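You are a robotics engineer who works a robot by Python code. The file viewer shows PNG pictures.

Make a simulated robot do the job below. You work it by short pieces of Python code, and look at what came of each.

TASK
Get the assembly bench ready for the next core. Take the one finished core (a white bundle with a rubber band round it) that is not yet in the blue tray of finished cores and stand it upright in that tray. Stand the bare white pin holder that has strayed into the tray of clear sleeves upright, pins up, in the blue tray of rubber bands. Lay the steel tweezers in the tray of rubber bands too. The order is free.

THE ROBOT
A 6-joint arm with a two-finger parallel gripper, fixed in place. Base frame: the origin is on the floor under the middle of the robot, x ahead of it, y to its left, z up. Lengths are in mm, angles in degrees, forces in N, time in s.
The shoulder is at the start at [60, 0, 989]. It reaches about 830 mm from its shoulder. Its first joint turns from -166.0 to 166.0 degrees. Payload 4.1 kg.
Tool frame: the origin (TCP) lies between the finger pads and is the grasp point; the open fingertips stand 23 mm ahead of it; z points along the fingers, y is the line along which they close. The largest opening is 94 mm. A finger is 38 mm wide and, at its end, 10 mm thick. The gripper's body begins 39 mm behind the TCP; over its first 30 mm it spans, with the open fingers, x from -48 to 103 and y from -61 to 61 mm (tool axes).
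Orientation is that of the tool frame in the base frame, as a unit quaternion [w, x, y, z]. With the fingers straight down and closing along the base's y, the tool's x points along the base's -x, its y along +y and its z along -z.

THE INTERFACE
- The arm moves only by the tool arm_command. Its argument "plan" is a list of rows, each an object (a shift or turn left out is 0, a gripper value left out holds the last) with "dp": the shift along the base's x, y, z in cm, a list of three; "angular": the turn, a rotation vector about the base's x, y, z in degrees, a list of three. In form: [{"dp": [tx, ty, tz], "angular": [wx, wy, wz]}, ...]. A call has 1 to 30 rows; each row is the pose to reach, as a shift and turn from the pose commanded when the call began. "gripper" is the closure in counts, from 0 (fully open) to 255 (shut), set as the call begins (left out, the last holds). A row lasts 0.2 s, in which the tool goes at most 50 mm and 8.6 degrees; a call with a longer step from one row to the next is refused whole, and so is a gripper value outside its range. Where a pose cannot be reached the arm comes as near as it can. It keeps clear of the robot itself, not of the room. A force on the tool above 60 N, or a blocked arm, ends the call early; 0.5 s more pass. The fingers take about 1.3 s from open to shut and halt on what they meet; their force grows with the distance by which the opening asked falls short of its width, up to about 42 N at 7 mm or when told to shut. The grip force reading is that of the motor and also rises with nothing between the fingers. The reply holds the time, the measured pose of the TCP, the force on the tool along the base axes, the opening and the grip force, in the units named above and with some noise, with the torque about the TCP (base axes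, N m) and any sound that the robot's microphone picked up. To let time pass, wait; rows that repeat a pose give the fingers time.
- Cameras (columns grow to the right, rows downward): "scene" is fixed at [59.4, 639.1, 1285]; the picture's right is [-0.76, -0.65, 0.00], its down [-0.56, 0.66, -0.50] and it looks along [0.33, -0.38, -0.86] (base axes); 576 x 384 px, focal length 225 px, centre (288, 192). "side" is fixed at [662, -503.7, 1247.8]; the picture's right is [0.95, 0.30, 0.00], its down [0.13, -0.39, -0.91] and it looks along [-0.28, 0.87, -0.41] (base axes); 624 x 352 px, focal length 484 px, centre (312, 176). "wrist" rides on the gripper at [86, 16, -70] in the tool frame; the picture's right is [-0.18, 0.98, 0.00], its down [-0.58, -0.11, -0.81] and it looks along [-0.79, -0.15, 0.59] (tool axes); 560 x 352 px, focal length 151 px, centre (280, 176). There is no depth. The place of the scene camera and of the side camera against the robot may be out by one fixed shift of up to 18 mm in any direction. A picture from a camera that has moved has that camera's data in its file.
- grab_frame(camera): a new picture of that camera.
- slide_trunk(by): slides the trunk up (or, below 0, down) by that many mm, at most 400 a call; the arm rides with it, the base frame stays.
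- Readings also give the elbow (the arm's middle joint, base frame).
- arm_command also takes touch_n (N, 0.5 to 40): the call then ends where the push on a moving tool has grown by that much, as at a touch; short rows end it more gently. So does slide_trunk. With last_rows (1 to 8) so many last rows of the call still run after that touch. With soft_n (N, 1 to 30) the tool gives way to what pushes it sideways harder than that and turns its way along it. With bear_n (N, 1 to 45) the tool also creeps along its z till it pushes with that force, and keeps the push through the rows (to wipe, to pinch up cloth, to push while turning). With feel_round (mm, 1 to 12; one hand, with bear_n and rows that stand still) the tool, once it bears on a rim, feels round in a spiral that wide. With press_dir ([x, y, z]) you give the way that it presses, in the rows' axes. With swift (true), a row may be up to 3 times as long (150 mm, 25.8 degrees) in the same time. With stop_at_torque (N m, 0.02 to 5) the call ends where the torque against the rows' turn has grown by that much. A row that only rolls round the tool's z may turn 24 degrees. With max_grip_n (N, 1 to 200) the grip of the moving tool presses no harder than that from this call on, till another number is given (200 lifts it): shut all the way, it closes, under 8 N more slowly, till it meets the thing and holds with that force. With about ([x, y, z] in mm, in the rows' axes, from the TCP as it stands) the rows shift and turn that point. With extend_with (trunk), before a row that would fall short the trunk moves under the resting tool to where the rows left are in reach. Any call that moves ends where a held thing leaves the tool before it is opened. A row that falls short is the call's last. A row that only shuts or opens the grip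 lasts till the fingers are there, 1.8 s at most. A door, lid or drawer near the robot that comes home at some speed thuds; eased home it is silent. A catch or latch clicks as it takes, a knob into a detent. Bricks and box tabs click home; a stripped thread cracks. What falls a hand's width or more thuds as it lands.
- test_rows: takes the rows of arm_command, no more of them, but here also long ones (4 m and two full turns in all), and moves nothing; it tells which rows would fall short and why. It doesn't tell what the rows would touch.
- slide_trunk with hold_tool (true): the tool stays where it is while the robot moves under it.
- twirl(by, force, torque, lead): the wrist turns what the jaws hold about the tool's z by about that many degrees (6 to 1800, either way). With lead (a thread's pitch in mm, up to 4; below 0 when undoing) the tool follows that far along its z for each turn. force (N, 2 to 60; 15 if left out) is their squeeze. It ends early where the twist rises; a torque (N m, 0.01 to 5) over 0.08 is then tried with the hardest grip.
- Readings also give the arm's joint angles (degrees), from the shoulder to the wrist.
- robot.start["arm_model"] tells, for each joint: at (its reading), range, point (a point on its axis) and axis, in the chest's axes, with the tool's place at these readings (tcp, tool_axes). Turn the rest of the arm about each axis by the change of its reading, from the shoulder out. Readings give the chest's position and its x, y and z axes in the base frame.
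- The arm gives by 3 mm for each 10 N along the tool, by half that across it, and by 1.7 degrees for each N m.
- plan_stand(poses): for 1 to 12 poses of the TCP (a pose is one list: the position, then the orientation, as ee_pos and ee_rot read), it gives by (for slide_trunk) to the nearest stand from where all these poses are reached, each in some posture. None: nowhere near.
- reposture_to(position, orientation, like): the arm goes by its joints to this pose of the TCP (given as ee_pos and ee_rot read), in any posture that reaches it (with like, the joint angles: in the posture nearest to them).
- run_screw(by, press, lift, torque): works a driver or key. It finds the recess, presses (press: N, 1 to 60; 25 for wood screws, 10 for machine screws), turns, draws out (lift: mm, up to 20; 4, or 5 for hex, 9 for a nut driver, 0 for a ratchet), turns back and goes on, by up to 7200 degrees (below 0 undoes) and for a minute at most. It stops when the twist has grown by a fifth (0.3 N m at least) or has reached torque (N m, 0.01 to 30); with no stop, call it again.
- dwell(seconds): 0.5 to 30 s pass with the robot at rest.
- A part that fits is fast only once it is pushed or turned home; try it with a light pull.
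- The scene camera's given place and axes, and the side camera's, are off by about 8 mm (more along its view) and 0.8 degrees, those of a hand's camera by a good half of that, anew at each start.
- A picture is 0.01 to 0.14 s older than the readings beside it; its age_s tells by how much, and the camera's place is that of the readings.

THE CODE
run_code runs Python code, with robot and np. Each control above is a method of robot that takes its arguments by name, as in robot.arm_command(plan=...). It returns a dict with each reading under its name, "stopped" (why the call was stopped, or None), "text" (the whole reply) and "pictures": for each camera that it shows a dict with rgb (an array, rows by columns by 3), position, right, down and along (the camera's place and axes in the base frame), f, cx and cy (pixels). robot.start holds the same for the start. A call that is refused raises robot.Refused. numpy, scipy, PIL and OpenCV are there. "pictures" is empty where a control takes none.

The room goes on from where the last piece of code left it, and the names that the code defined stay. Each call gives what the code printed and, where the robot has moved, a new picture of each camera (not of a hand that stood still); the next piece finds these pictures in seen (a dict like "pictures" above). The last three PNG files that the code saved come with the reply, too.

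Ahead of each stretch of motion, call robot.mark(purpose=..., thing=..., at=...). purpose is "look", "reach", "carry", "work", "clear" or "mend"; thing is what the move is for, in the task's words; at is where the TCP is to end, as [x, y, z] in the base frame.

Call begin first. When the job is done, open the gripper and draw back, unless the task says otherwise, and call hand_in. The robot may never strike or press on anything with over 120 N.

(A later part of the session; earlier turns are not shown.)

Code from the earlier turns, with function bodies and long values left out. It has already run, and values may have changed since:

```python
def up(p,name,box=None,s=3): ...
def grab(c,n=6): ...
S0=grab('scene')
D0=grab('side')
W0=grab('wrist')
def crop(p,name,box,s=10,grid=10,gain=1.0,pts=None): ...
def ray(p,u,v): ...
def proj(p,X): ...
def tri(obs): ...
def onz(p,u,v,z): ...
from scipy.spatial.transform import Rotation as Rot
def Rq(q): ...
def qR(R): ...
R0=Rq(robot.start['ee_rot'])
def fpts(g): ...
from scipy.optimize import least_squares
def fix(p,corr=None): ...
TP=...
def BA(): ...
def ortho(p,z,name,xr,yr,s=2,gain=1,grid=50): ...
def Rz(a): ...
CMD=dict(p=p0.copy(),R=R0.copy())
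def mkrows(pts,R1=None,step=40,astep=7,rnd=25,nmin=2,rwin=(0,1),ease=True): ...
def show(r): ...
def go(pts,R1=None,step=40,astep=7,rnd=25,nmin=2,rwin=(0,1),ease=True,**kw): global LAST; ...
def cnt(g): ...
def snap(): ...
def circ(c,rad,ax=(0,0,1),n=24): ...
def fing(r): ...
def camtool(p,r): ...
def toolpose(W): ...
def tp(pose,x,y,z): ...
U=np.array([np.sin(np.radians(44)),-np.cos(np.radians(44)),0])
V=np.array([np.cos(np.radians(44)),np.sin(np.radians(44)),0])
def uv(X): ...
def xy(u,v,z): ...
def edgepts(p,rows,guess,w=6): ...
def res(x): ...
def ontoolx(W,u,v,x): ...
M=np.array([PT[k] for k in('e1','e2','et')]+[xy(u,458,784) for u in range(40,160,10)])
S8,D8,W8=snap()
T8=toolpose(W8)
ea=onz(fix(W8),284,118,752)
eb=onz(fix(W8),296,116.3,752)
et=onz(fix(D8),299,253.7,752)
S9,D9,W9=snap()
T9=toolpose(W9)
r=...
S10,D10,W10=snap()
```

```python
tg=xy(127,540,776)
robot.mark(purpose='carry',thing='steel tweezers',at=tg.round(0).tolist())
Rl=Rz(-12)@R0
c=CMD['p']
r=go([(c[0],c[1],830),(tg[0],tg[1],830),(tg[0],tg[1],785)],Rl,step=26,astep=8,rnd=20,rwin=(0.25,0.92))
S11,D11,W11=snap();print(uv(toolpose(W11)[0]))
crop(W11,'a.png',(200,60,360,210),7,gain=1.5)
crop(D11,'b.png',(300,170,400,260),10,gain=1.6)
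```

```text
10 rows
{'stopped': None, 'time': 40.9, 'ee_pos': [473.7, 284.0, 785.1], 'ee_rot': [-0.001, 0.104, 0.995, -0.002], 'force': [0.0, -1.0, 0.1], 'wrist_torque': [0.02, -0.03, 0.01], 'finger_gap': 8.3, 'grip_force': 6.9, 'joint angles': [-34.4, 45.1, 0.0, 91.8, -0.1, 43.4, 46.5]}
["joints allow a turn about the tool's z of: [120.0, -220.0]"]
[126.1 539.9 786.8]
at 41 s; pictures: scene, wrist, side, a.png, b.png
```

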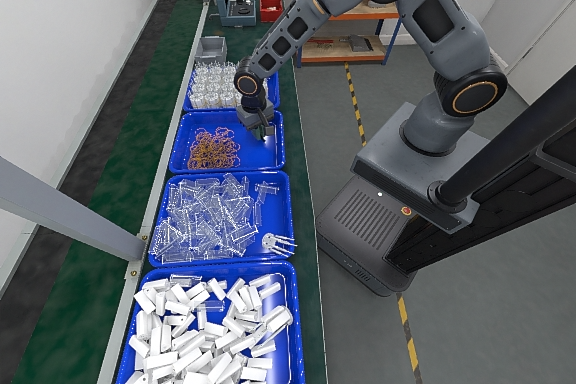

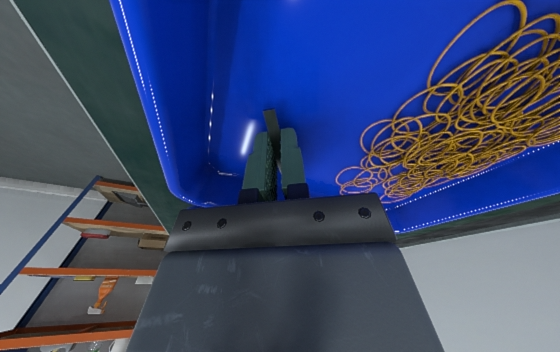

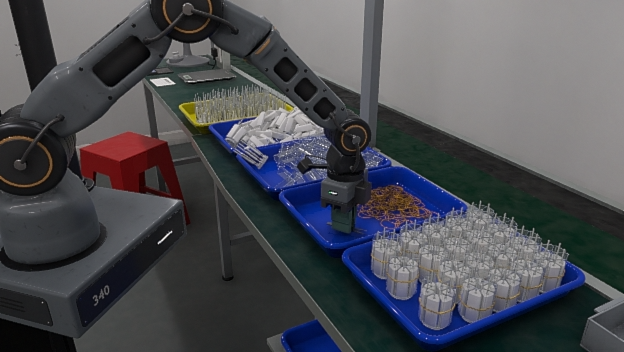

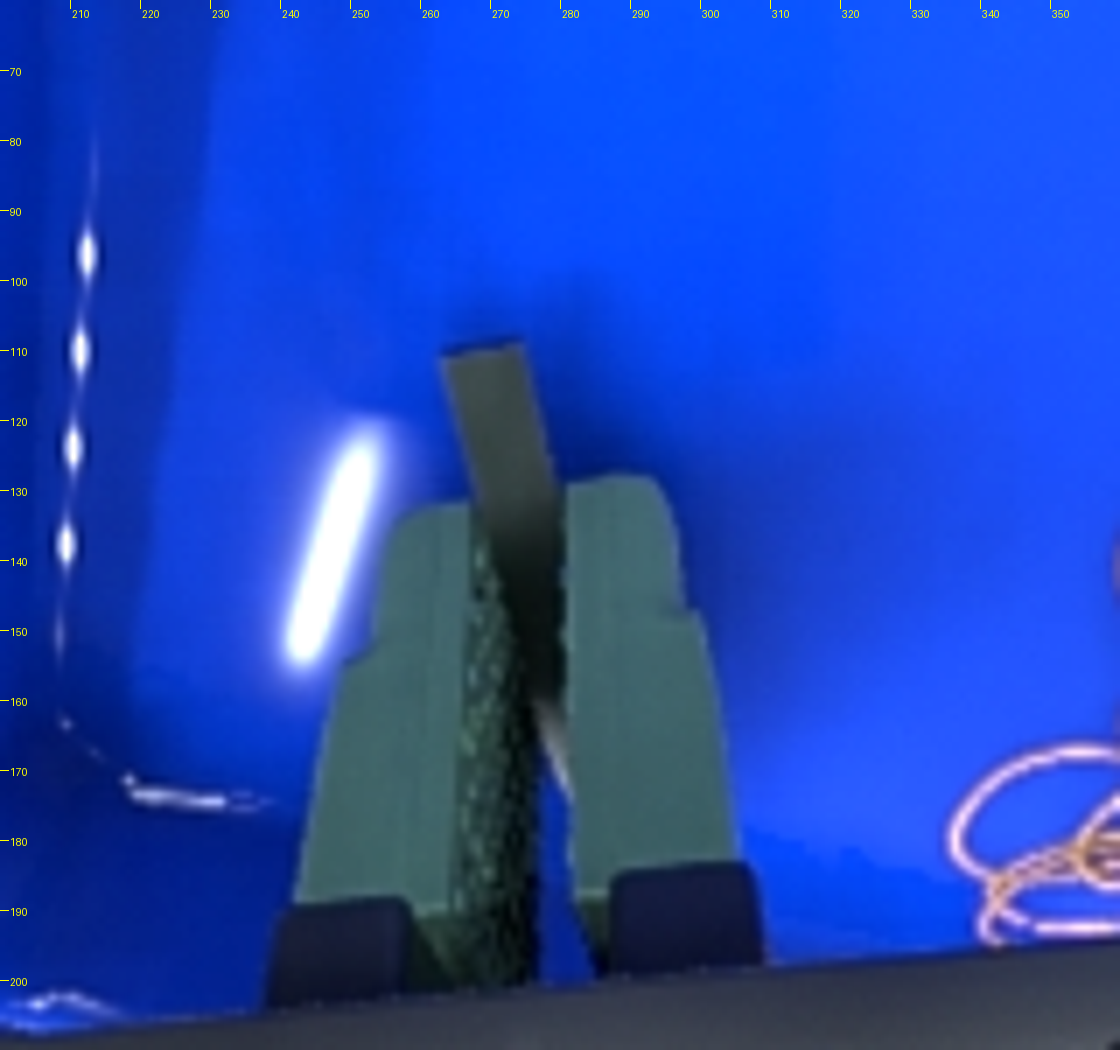

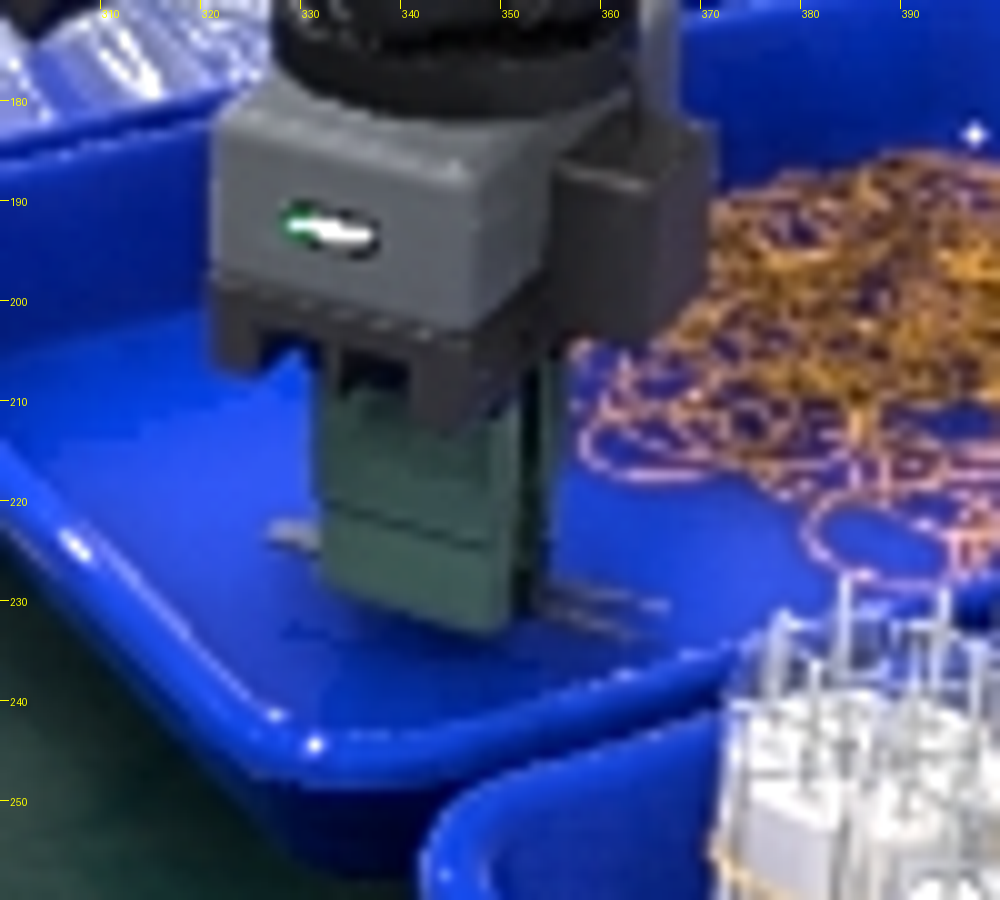

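```python
r=go([(tg[0],tg[1],772)],step=1.6,ease=False,touch_n=2.5)
CMD['p']=np.array([tg[0],tg[1],r['ee_pos'][2]]);zfloor=r['ee_pos'][2]-23.3
robot.mark(purpose='clear',thing='steel tweezers',at=[round(tg[0]),round(tg[1]),850])
r=robot.arm_command(plan=[{}],gripper=cnt(22));show(r)
S12,D12,W12=snap()
crop(W12,'a.png',(200,60,360,210),7,gain=1.5)
```

```text
9 rows
{'stopped': "stopped in row 9: the force on the tool changed by as much as was asked; the commanded pose now lies on the row's line, as far along as the tool got", 'time': 43.1, 'ee_pos': [475.1, 283.1, 775.7], 'ee_rot': [-0.001, 0.105, 0.994, -0.002], 'force': [0.5, -0.2, 0.6], 'wrist_torque': [-0.01, -0.02, 0.01], 'finger_gap': 8.3, 'grip_force': 6.0, 'joint angles': [-34.4, 46.3, 0.0, 91.5, -0.2, 42.4, 46.5]}
["joints allow a turn about the tool's z of: [120.0, -220.0]", "stopped in row 9: the force on the tool changed by as much as was asked; the commanded pose now lies on the row's line, as far along as the tool got"]
{'stopped': None, 'time': 44.0, 'ee_pos': [475.1, 283.2, 775.8], 'ee_rot': [-0.001, 0.105, 0.994, -0.002], 'force': [-0.4, 0.4, 0.7], 'wrist_torque': [0.03, -0.02, -0.01], 'finger_gap': 22.5, 'grip_force': 0.0, 'joint angles': [-34.4, 46.3, 0.0, 91.5, -0.2, 42.4, 46.6]}
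['mean force: [-0.03, -0.57, 0.81]', "joints allow a turn about the tool's z of: [120.0, -220.0]"]
at 44 s; pictures: scene, wrist, side, a.png
```

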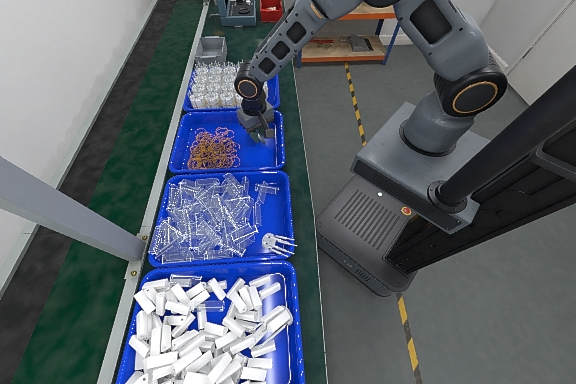

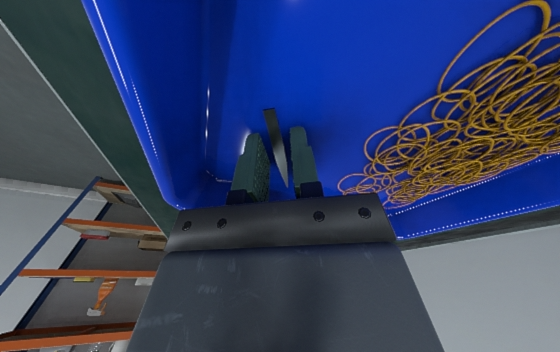

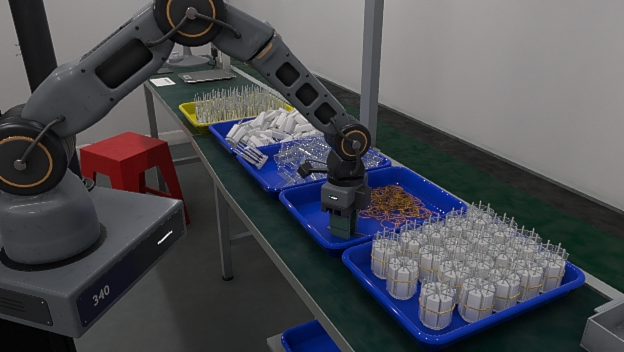

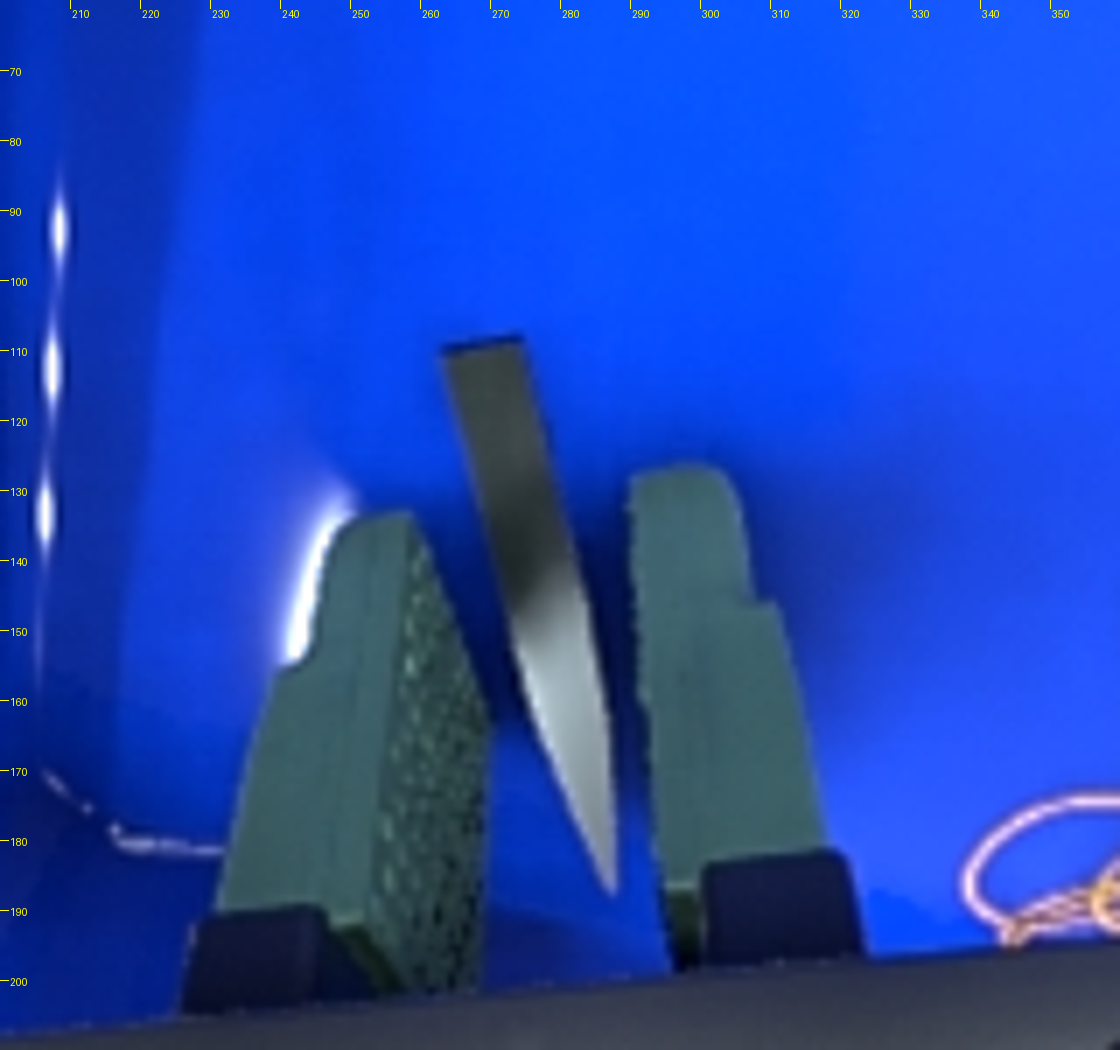

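```python
def hframe(x):
    az,el,roll=np.radians(x[3:6]);a=np.array([np.cos(el)*np.cos(az),np.cos(el)*np.sin(az),np.sin(el)])
    s=np.cross(a,[0,0,1]);s/=np.linalg.norm(s);n=np.cross(s,a)  # s horizontal (about +y), n upward normal
    return np.array(x[:3]),a,s,n,roll
RP=16.3;LH=81.5
def pin(x,k,h,rp=None):
    b,a,s,n,roll=hframe(x);t=roll+np.radians(60*k)
    return b+a*h+(rp or RP)*(-n*np.cos(t)+s*np.sin(t))
OB=[(S0,-2,294.4,239.5),(S0,-1,297.5,245.7),(S0,0,294.4,253.8),(S0,1,288,256.7),(W0,-1,391.8,49.8),(W0,0,404,43),(W0,1,417,46.8),(W0,2,416,59.8),(D0,-1,233.3,150.5),(D0,0,235,149),(D0,1,238.7,143.5),(D0,-2,237.3,145.7)]
def res(x):
    r=[]
    for p,k,u,v in OB:r+=list(proj(fix(p),pin(x,k,LH))[0]-[u,v])
    b,a,s,n,_=hframe(x)
    for p,u,v in TP['disc']:r+=list(proj(fix(p),b+2*a)[0]-[u,v])
    return r
s=least_squares(res,[204,520,772,190,35,10],loss='soft_l1');HX=s.x;print(HX,np.round(s.fun,1))
def hpts(x,rd=22):
    b,a,s,n,_=hframe(x)
    return np.r_[circ(b,rd,a),circ(b+4*a,rd,a),[pin(x,k,h) for k in range(6) for h in(4,30,55,LH)]]
M=hpts(HX);print(M[:,2].min())
crop(S12,'a.png',(245,215,315,275),14,pts=proj(fix(S0),M))
crop(D0,'b.png',(215,125,295,185),14,pts=proj(fix(D0),M))
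crop(W0,'c.png',(355,30,435,105),12,pts=proj(fix(W0),M))
```

```text
[207.3  521.65 768.05 191.84  36.9   15.68] [ 0.   1.4 -0.5  0.7  0.2 -0.2  1.3 -1.3  1.7  0.9  0.8  0.2 -1.3  0.
 -1.2 -1.6  0.5 -1.  -0.5 -0.7 -0.6 -0.1 -0.5 -0.1 -1.2  0.5  1.   1.6
 -0.5  0.2]
750.5680223827162
at 44 s; pictures: a.png, b.png, c.png
```

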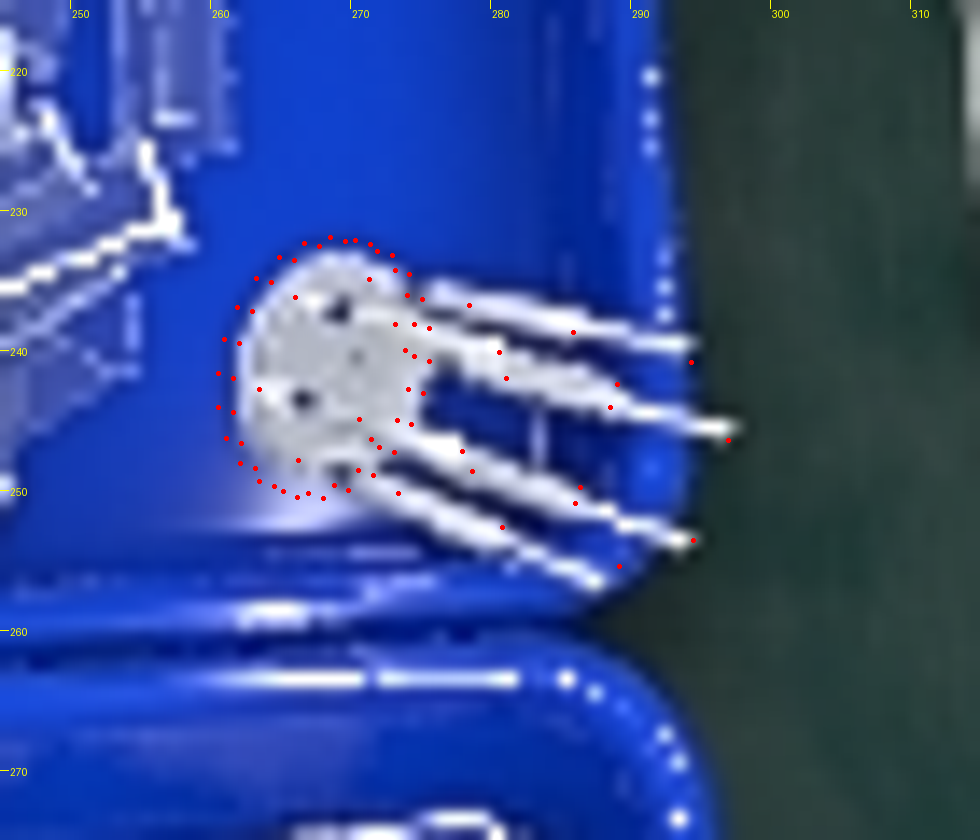

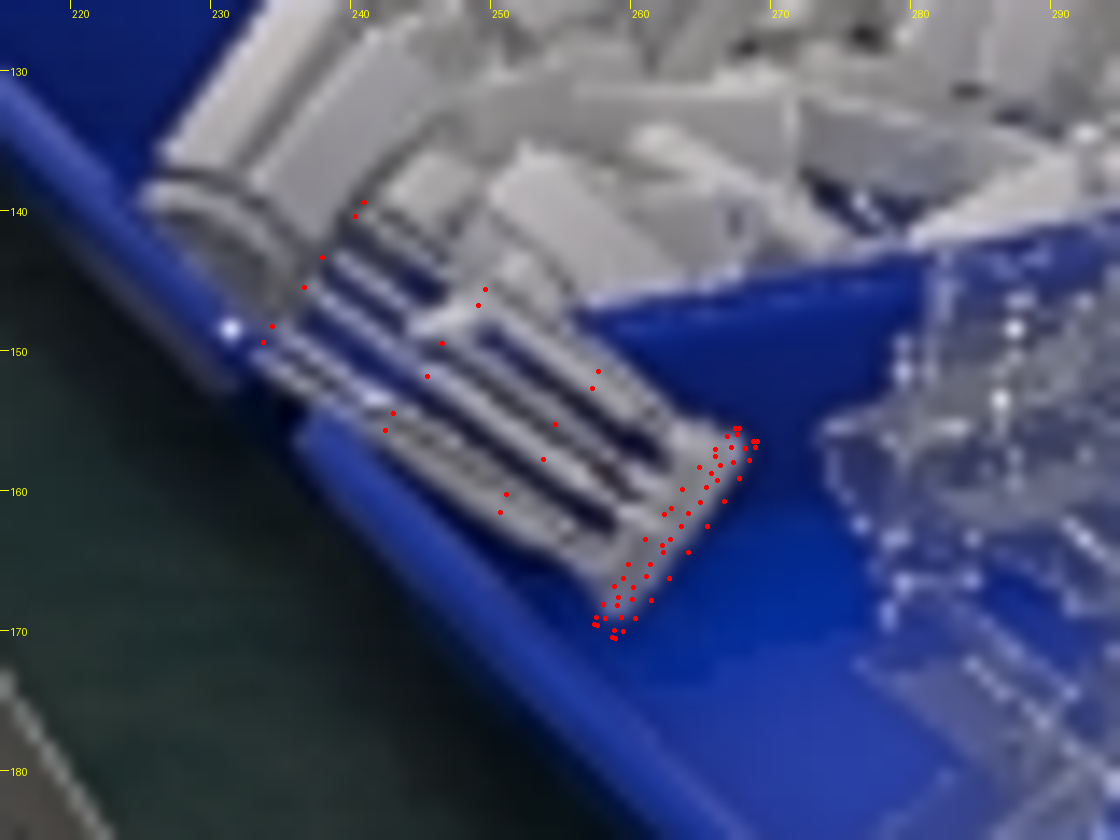

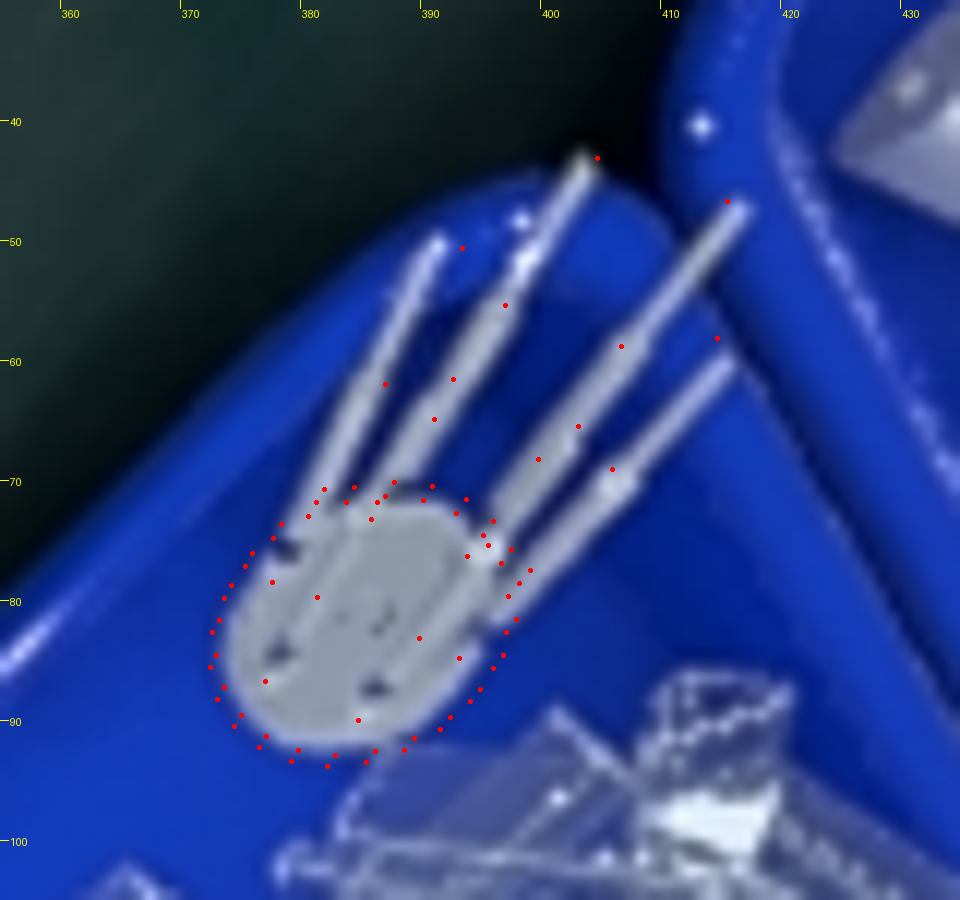

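```python
ortho(S12,787,'a.png',(60,320),(400,660),4,grid=20)
ortho(W0,787,'b.png',(60,320),(400,660),4,grid=20)
ortho(S12,760,'c.png',(60,320),(400,660),4,grid=20)
```

```text
at 44 s; pictures: a.png, b.png, c.png
```

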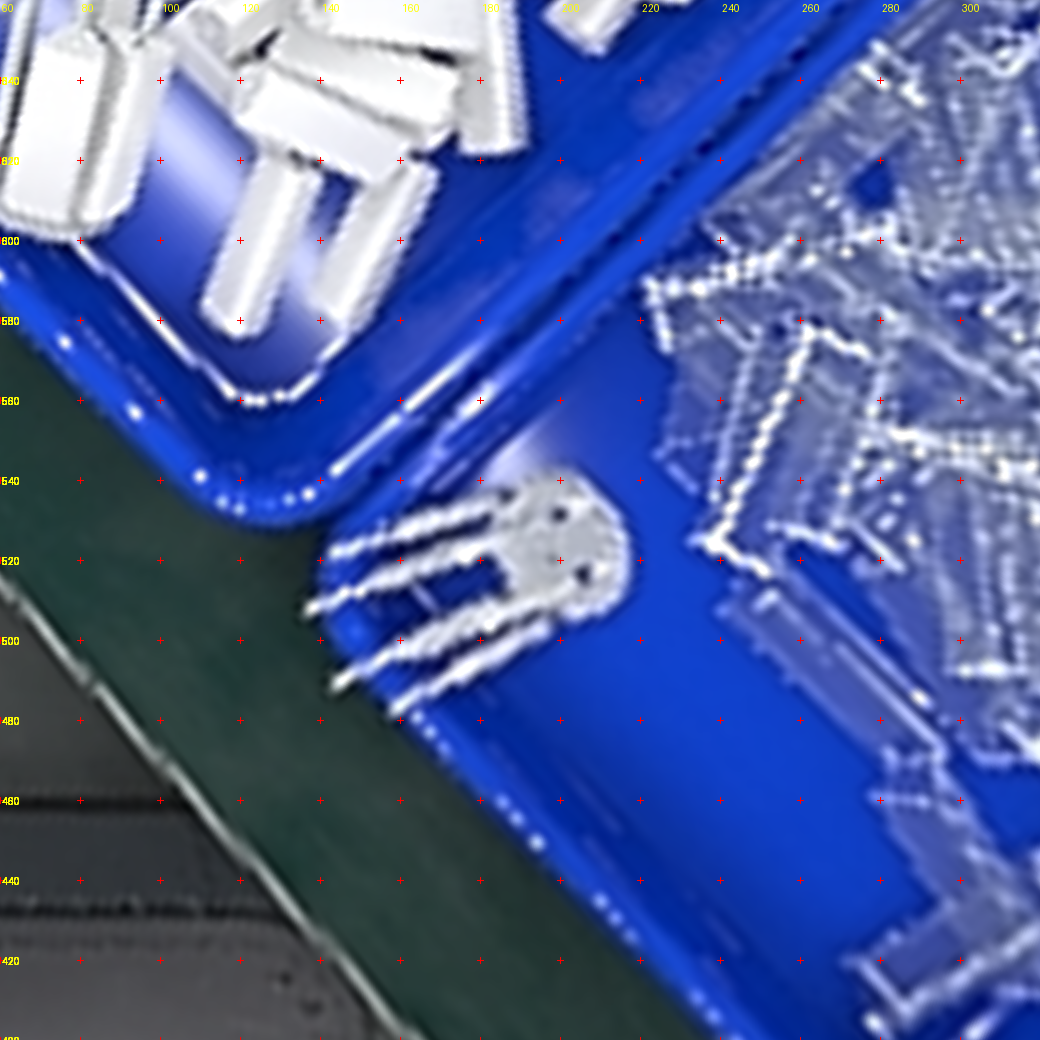

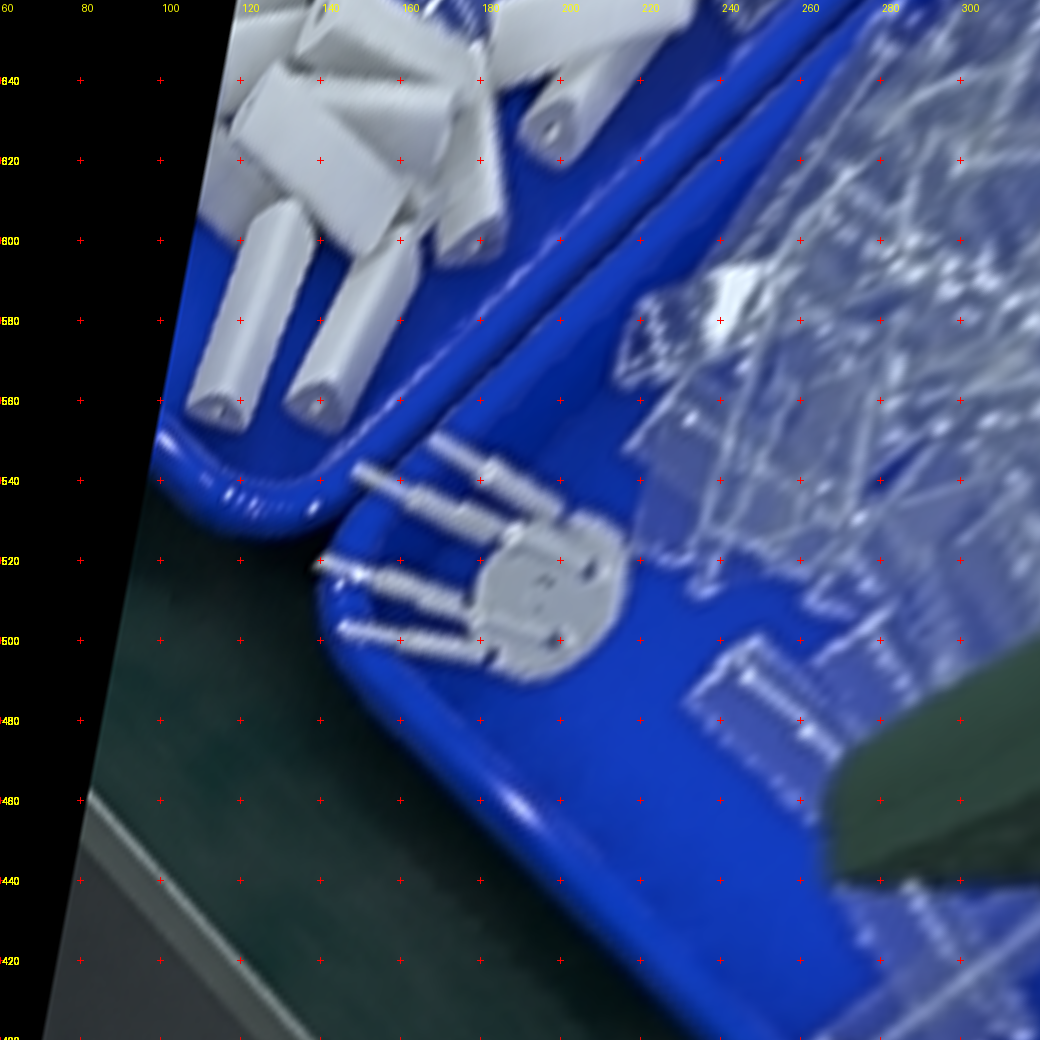

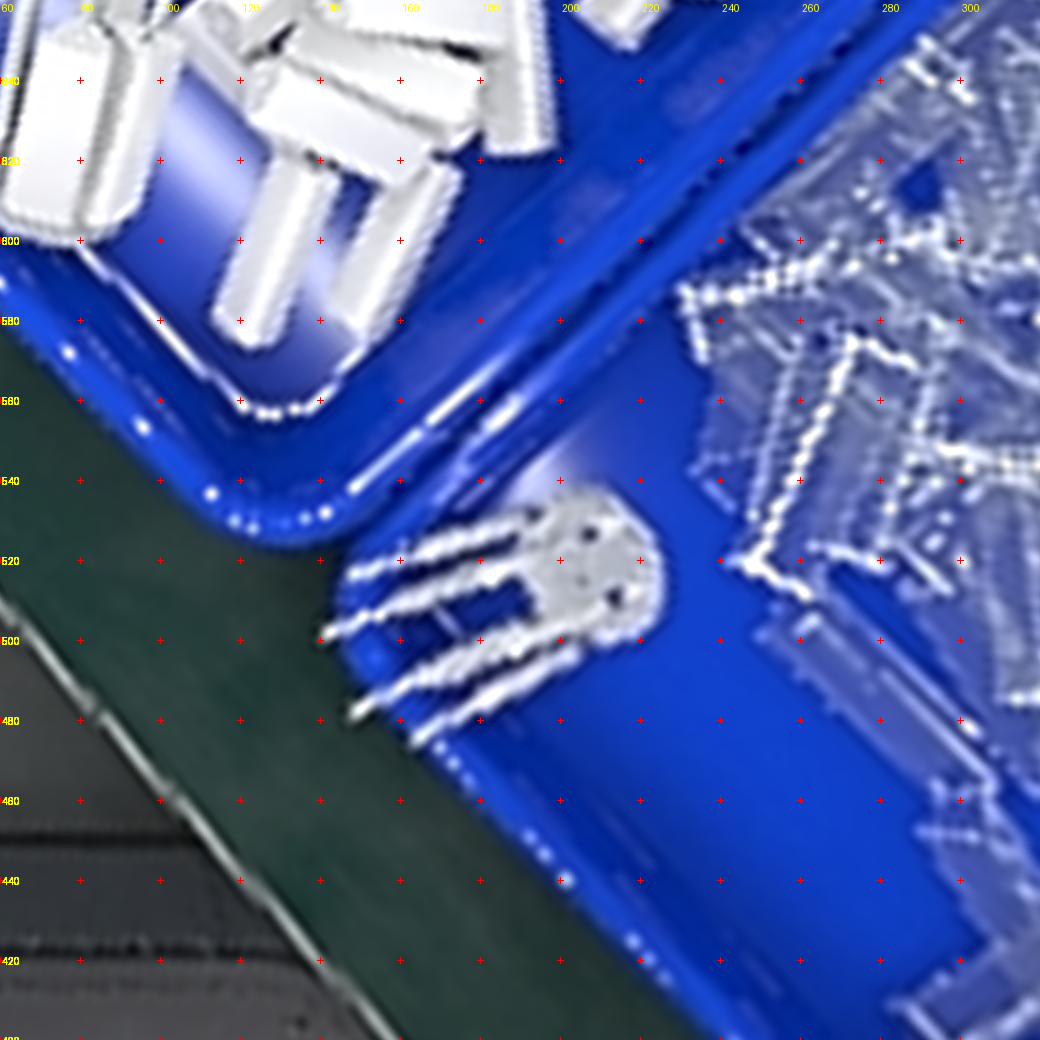

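```python
def res(x):
    r=[]
    for p,k,u,v in OB:r+=list(proj(fix(p),pin(x,k,x[7],x[6]))[0]-[u,v])
    b,a,s,n,_=hframe(x)
    for p,u,v in TP['disc']:r+=list(proj(fix(p),b+3*a)[0]-[u,v])
    r.append((b[2]-20.5*n[2]-752.4)/1.0)
    return r
s_=least_squares(res,np.r_[HX[:6],17,80],loss='soft_l1');HX=s_.x;print(HX,np.round(s_.fun,1));RP,LH=HX[6:8]
def rrd(u,v,u0,u1,v0,v1,r=30):
    qx=np.abs(u-(u0+u1)/2)-((u1-u0)/2-r);qy=np.abs(v-(v0+v1)/2)-((v1-v0)/2-r)
    return -(np.hypot(np.maximum(qx,0),np.maximum(qy,0))+np.minimum(np.maximum(qx,qy),0)-r)
TR=[(-283,-36,448,790),(-540,-286,448,790),(-32,215,458,790)]
uu,vv=np.meshgrid(np.arange(-400,230,1.),np.arange(390,660,1.));zz=np.full(uu.shape,750.)
for t in TR:
    d=rrd(uu,vv,*t);zz=np.where(d>0,np.interp(d,[0,11,26],[789,789,752.4]),zz)
from scipy.spatial import cKDTree
ENV=np.outer(uu.ravel(),U)+np.outer(vv.ravel(),V);ENV[:,2]=zz.ravel();KD=cKDTree(ENV)
def boxpts(x0,x1,y0,y1,z0,z1,st=2.5):
    g=np.meshgrid(*[np.linspace(a,b,int(abs(b-a)/st)+2) for a,b in((x0,x1),(y0,y1),(z0,z1))],indexing='ij')
    m=np.ones(g[0].shape,bool);m[1:-1,1:-1,1:-1]=False
    return np.c_[g[0][m],g[1][m],g[2][m]]
def gparts(g):
    h=g/2
    return dict(fp=np.r_[boxpts(-19,19,h,h+10,2,23),boxpts(-19,19,h,h+13,-39,2)],fm=np.r_[boxpts(-19,19,-h,-h-10,2,23),boxpts(-19,19,-h,-h-13,-39,2)],body=np.r_[boxpts(-27,27,-56,56,-110,-39,5),boxpts(-48,-27,-20,20,-90,-39,5)],cam=boxpts(66,105,-4,38,-100,-52,4))
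def clear(p,R,g): return {k:round(float(KD.query(v@R.T+p)[0].min()),1) for k,v in gparts(g).items()}
def grasp(x,beta,h0,m0,dro=0):
    b,a,s,n,roll=hframe(x);ro=roll+np.radians(dro);be=np.radians(beta)
    y=s*np.cos(ro)+n*np.sin(ro);n2=n*np.cos(ro)-s*np.sin(ro)
    z=-(a*np.cos(be)+n2*np.sin(be));R=np.c_[np.cross(y,z),y,z]
    return b+a*h0+n2*m0,R
for beta in(15,20,25,30):
    for h0,m0 in((47,4),(47,8),(44,8)):
        p,R=grasp(HX,beta,h0,m0)
        tips=(np.array([pin(HX,k,LH) for k in range(6)])-p)@R
        print(beta,h0,m0,p,R[:,2],clear(p,R,48),clear(p,R,35),'tip z',tips[:,2].min().round(1))
```

```text
[206.37 520.42 769.36 190.96  36.91  15.14  18.81  78.39] [-0.1  0.1 -0.2  0.3  0.   0.4  0.3 -0.4 -0.1  1.2  0.5 -0.6 -0.1 -0.1
 -0.1 -0.   0.4 -0.  -0.4  0.2  0.1 -0.  -0.2  0.2 -0.3  0.3  0.1  1.
 -0.5 -0.1  0.6]
15 47 4 [171.95 512.69 800.67] [ 0.6   0.18 -0.78] {'fp': 0.3, 'fm': 0.1, 'body': 27.8, 'cam': 18.8} {'fp': 0.2, 'fm': 0.1, 'body': 27.8, 'cam': 18.8} tip z -34.2
15 47 8 [174.42 512.1  803.76] [ 0.6   0.18 -0.78] {'fp': 0.3, 'fm': 0.3, 'body': 29.6, 'cam': 19.8} {'fp': 0.4, 'fm': 0.3, 'body': 29.6, 'cam': 19.8} tip z -33.1
15 44 8 [176.78 512.56 801.96] [ 0.6   0.18 -0.78] {'fp': 0.3, 'fm': 0.1, 'body': 27.0, 'cam': 17.1} {'fp': 0.2, 'fm': 0.2, 'body': 27.0, 'cam': 17.1} tip z -36.0
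20 47 4 [171.95 512.69 800.67] [ 0.53  0.19 -0.83] {'fp': 0.4, 'fm': 0.3, 'body': 30.6, 'cam': 25.6} {'fp': 0.3, 'fm': 0.2, 'body': 30.6, 'cam': 25.6} tip z -34.6
20 47 8 [174.42 512.1  803.76] [ 0.53  0.19 -0.83] {'fp': 0.3, 'fm': 0.2, 'body': 32.6, 'cam': 26.9} {'fp': 0.4, 'fm': 0.1, 'body': 32.6, 'cam': 26.9} tip z -33.2
20 44 8 [176.78 512.56 801.96] [ 0.53  0.19 -0.83] {'fp': 0.5, 'fm': 0.1, 'body': 30.1, 'cam': 24.2} {'fp': 0.4, 'fm': 0.1, 'body': 30.1, 'cam': 24.2} tip z -36.0
25 47 4 [171.95 512.69 800.67] [ 0.45  0.2  -0.87] {'fp': 0.4, 'fm': 0.2, 'body': 33.4, 'cam': 32.9} {'fp': 0.2, 'fm': 0.4, 'body': 33.4, 'cam': 32.9} tip z -34.7
25 47 8 [174.42 512.1  803.76] [ 0.45  0.2  -0.87] {'fp': 0.1, 'fm': 0.2, 'body': 35.6, 'cam': 34.5} {'fp': 0.3, 'fm': 0.2, 'body': 35.6, 'cam': 34.5} tip z -33.0
25 44 8 [176.78 512.56 801.96] [ 0.45  0.2  -0.87] {'fp': 0.2, 'fm': 0.2, 'body': 33.2, 'cam': 31.9} {'fp': 0.2, 'fm': 0.2, 'body': 33.2, 'cam': 31.9} tip z -35.7
30 47 4 [171.95 512.69 800.67] [ 0.37  0.2  -0.91] {'fp': 0.4, 'fm': 0.2, 'body': 36.1, 'cam': 40.3} {'fp': 0.2, 'fm': 0.2, 'body': 36.1, 'cam': 40.3} tip z -34.6
30 47 8 [174.42 512.1  803.76] [ 0.37  0.2  -0.91] {'fp': 0.3, 'fm': 0.3, 'body': 38.5, 'cam': 42.3} {'fp': 0.3, 'fm': 0.2, 'body': 38.5, 'cam': 42.3} tip z -32.6
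30 44 8 [176.78 512.56 801.96] [ 0.37  0.2  -0.91] {'fp': 0.1, 'fm': 0.1, 'body': 36.2, 'cam': 39.7} {'fp': 0.2, 'fm': 0.1, 'body': 36.2, 'cam': 39.7} tip z -35.2
at 44 s; pictures: none, as the robot has not moved
```

```python
def hz(X):
    u=X@U;v=X@V;z=np.full(len(X),750.)
    for t in TR:
        d=rrd(u,v,*t);z=np.where(d>0,np.interp(d,[0,11,26],[789,789,752.4]),z)
    return z
GP={g:gparts(g) for g in(50,36)}
def sclear(p,R,g,keys=('fp','fm')):
    out=[]
    for k in keys:
        X=GP[g][k]@R.T+p;X=X[X[:,2]<805]
        if not len(X): out.append(16);continue
        if (X[:,2]<hz(X)).any(): out.append(-1);continue
        out.append(KD.query(X,distance_upper_bound=16)[0].min())
    return np.minimum(out,16)
def contact(x,p,R):
    hs=np.arange(6,x[7],1.);out=[]
    b,a,s,n,roll=hframe(x)
    for k in(1,2,-1,-2):
        T=(pin(x,k,0,x[6])+np.outer(hs,a)-p)@R
        m=(np.abs(T[:,0])<17.5)&(T[:,2]<22)&(T[:,2]>-26)
        out.append((int(hs[m].min()),int(hs[m].max())) if m.any() else (0,0))
    return out
for beta in(20,25,30,35,40,45,53):
    best=[]
    for h0 in range(40,80,3):
        for m0 in range(0,22,2):
            p,R=grasp(HX,beta,h0,m0)
            c=contact(HX,p,R);L=min(b-a for a,b in c)
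            if L<12: continue
            if ((np.array([pin(HX,k,LH) for k in range(6)])-p)@R)[:,2].min()<-35: continue
            cl=sclear(p,R,50)
            if cl.min()>2.5: best.append((round(min(cl.min(),6)+L/8,1),h0,m0,cl,c[:2]))
    best.sort(key=lambda t:-t[0])
    for b in best[:4]: print(beta,b)
```

```text
20 (np.float64(5.2), 79, 10, array([11.92,  3.56]), [(63, 76), (56, 78)])
20 (np.float64(4.9), 79, 8, array([10.29,  2.9 ]), [(62, 78), (56, 78)])
25 (np.float64(6.6), 79, 10, array([12.25,  4.86]), [(64, 78), (56, 78)])
25 (np.float64(5.9), 79, 8, array([10.72,  4.04]), [(63, 78), (55, 78)])
25 (np.float64(5.3), 79, 6, array([9.16, 3.29]), [(62, 78), (54, 78)])
25 (np.float64(4.7), 79, 4, array([7.62, 2.53]), [(61, 78), (53, 78)])
30 (np.float64(7.6), 79, 10, array([12.91,  5.98]), [(65, 78), (54, 78)])
30 (np.float64(6.7), 79, 8, array([11.37,  4.98]), [(64, 78), (53, 78)])
30 (np.float64(5.9), 79, 6, array([9.82, 4.06]), [(63, 78), (52, 78)])
30 (np.float64(5.4), 76, 10, array([11.11,  3.48]), [(62, 77), (51, 78)])
35 (7.5, 79, 10, array([13.78,  6.88]), [(66, 78), (53, 78)])
35 (np.float64(7.3), 79, 8, array([12.24,  5.71]), [(65, 78), (52, 78)])
35 (np.float64(6.5), 79, 6, array([10.69,  4.59]), [(63, 78), (54, 78)])
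35 (np.float64(6.3), 76, 10, array([11.98,  4.44]), [(63, 78), (50, 78)])
40 (7.6, 79, 8, array([13.31,  6.08]), [(65, 78), (54, 78)])
40 (np.float64(6.8), 76, 10, array([13.06,  5.05]), [(64, 78), (49, 78)])
40 (np.float64(6.5), 79, 6, array([11.77,  4.77]), [(64, 78), (56, 78)])
40 (np.float64(5.8), 76, 8, array([11.51,  3.83]), [(62, 78), (51, 78)])
45 (np.float64(7.0), 79, 8, array([14.58,  5.5 ]), [(66, 78), (56, 78)])
45 (np.float64(6.4), 76, 10, array([14.33,  4.74]), [(65, 78), (51, 78)])
45 (np.float64(5.8), 79, 6, array([13.03,  4.04]), [(64, 78), (58, 78)])
45 (np.float64(5.6), 73, 12, array([14.06,  4.12]), [(64, 76), (46, 78)])
53 (np.float64(5.4), 79, 8, array([16. ,  3.9]), [(66, 78), (59, 78)])
53 (np.float64(5.2), 76, 10, array([16.  ,  3.68]), [(66, 78), (54, 78)])
53 (np.float64(5.0), 73, 12, array([16.  ,  3.38]), [(65, 78), (50, 78)])
at 44 s; pictures: none, as the robot has not moved
```

```python
pg,Rg=grasp(HX,25,80,8.5);print(pg,sclear(pg,Rg,50),contact(HX,pg,Rg),clear(pg,Rg,50))
back=-Rg[:,2]*np.cos(np.radians(12))-Rg[:,0]*np.sin(np.radians(12));print(back)
pre=pg+50*back;print(pre)
b,a,s,n,_=hframe(HX)
def upright(a):
    ax=np.cross(a,[0,0,1]);return Rot.from_rotvec(ax/np.linalg.norm(ax)*np.arccos(a[2])).as_matrix()
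Ru=upright(a)
for yaw in(0,-20,20):
    Rp=Rz(yaw)@Ru@Rg;pp=xy(45,540,752.4)+Rz(yaw)@Ru@(pg-b)
    print(yaw,pp,Rp[:,1],Rp[:,2],robot.plan_stand(poses=[list(pg)+qR(Rg),list(pp)+qR(Rp)])['text'])
    rows,_,_=mkrows([pp+[0,0,60]],Rp);print(robot.test_rows(plan=rows)['text'])
c=CMD['p']
rows,_,_=mkrows([(c[0],c[1],860),(230,460,905),pg+85*back,pre,pg],Rg,rwin=(0.15,0.8));print(len(rows),robot.test_rows(plan=rows)['text'])
```

```text
[148.83 507.01 823.96] [11.69  5.15] [(65, 78), (56, 78), (65, 78), (56, 78)] {'fp': 11.7, 'fm': 5.2, 'body': 62.4, 'cam': 63.8}
[-0.25 -0.21  0.94]
[136.1  496.55 871.17]
0 [428.18 342.13 832.4 ] [0.07 1.   0.  ] [-0.42  0.03 -0.91] by: 0.0
every row is in reach
-20 [427.46 339.26 832.4 ] [0.41 0.91 0.  ] [-0.39  0.17 -0.91] by: 0.0
every row is in reach
20 [427.88 345.06 832.4 ] [-0.27  0.96  0.  ] [-0.41 -0.12 -0.91] by: 0.0
every row is in reach
18 every row is in reach
at 44 s; pictures: scene, wrist, side
```

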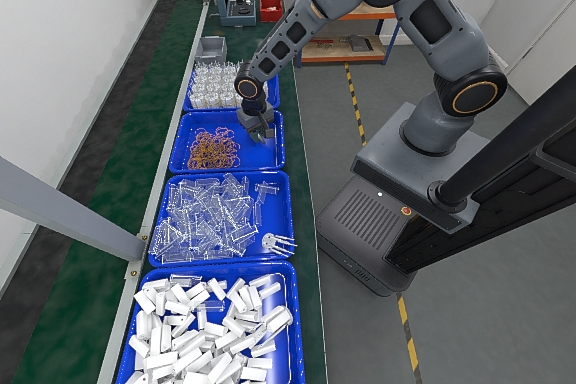

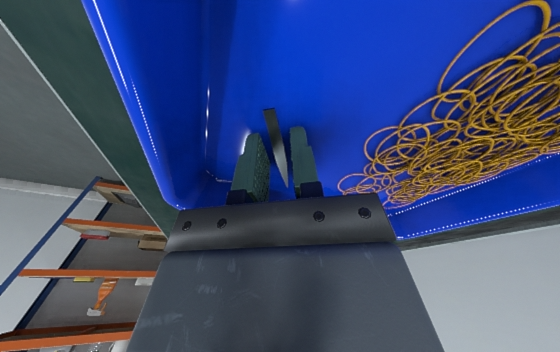

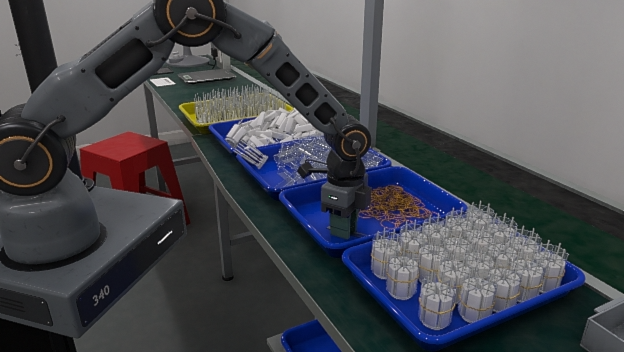

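```python
c=CMD['p']
r=go([(c[0],c[1],850)],step=28)
robot.mark(purpose='reach',thing='bare white pin holder',at=pg.round(0).tolist())
r=go([(380,345,905),pg+90*back,pre],Rg,step=42,rnd=50,rwin=(0.05,0.88),gripper=cnt(52))
S13,D13,W13=snap();T13=toolpose(W13);print(T13[0],pre)
M=hpts(HX,20.5)
crop(W13,'a.png',(200,50,360,210),7,gain=1.2,pts=proj(fix(W13),M))
crop(D13,'b.png',(195,95,295,185),12,gain=1.3,pts=proj(fix(D13),M))
crop(S13,'c.png',(245,205,335,290),12,pts=proj(fix(S13),M))
```

```text
4 rows
{'stopped': None, 'time': 45.1, 'ee_pos': [474.8, 282.2, 849.5], 'ee_rot': [-0.001, 0.105, 0.994, -0.002], 'force': [0.2, 0.3, 0.0], 'wrist_torque': [0.03, -0.01, -0.02], 'finger_gap': 22.2, 'grip_force': 0.0, 'joint angles': [-34.4, 37.9, 0.0, 91.8, -0.1, 50.6, 46.5]}
["joints allow a turn about the tool's z of: [120.0, -220.0]"]
14 rows
{'stopped': None, 'time': 48.3, 'ee_pos': [134.1, 496.1, 869.1], 'ee_rot': [0.232, 0.011, 0.967, 0.103], 'force': [0.0, -0.1, 0.2], 'wrist_torque': [0.01, -0.02, -0.03], 'finger_gap': 52.6, 'grip_force': 0.1, 'joint angles': [-90.7, 32.0, 0.0, 102.5, -42.8, 41.9, 123.8]}
["joints allow a turn about the tool's z of: [50.0, -290.0]"]
[133.11 496.28 871.28] [136.1  496.55 871.17]
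at 48 s; pictures: scene, wrist, side, a.png, b.png, c.png
```

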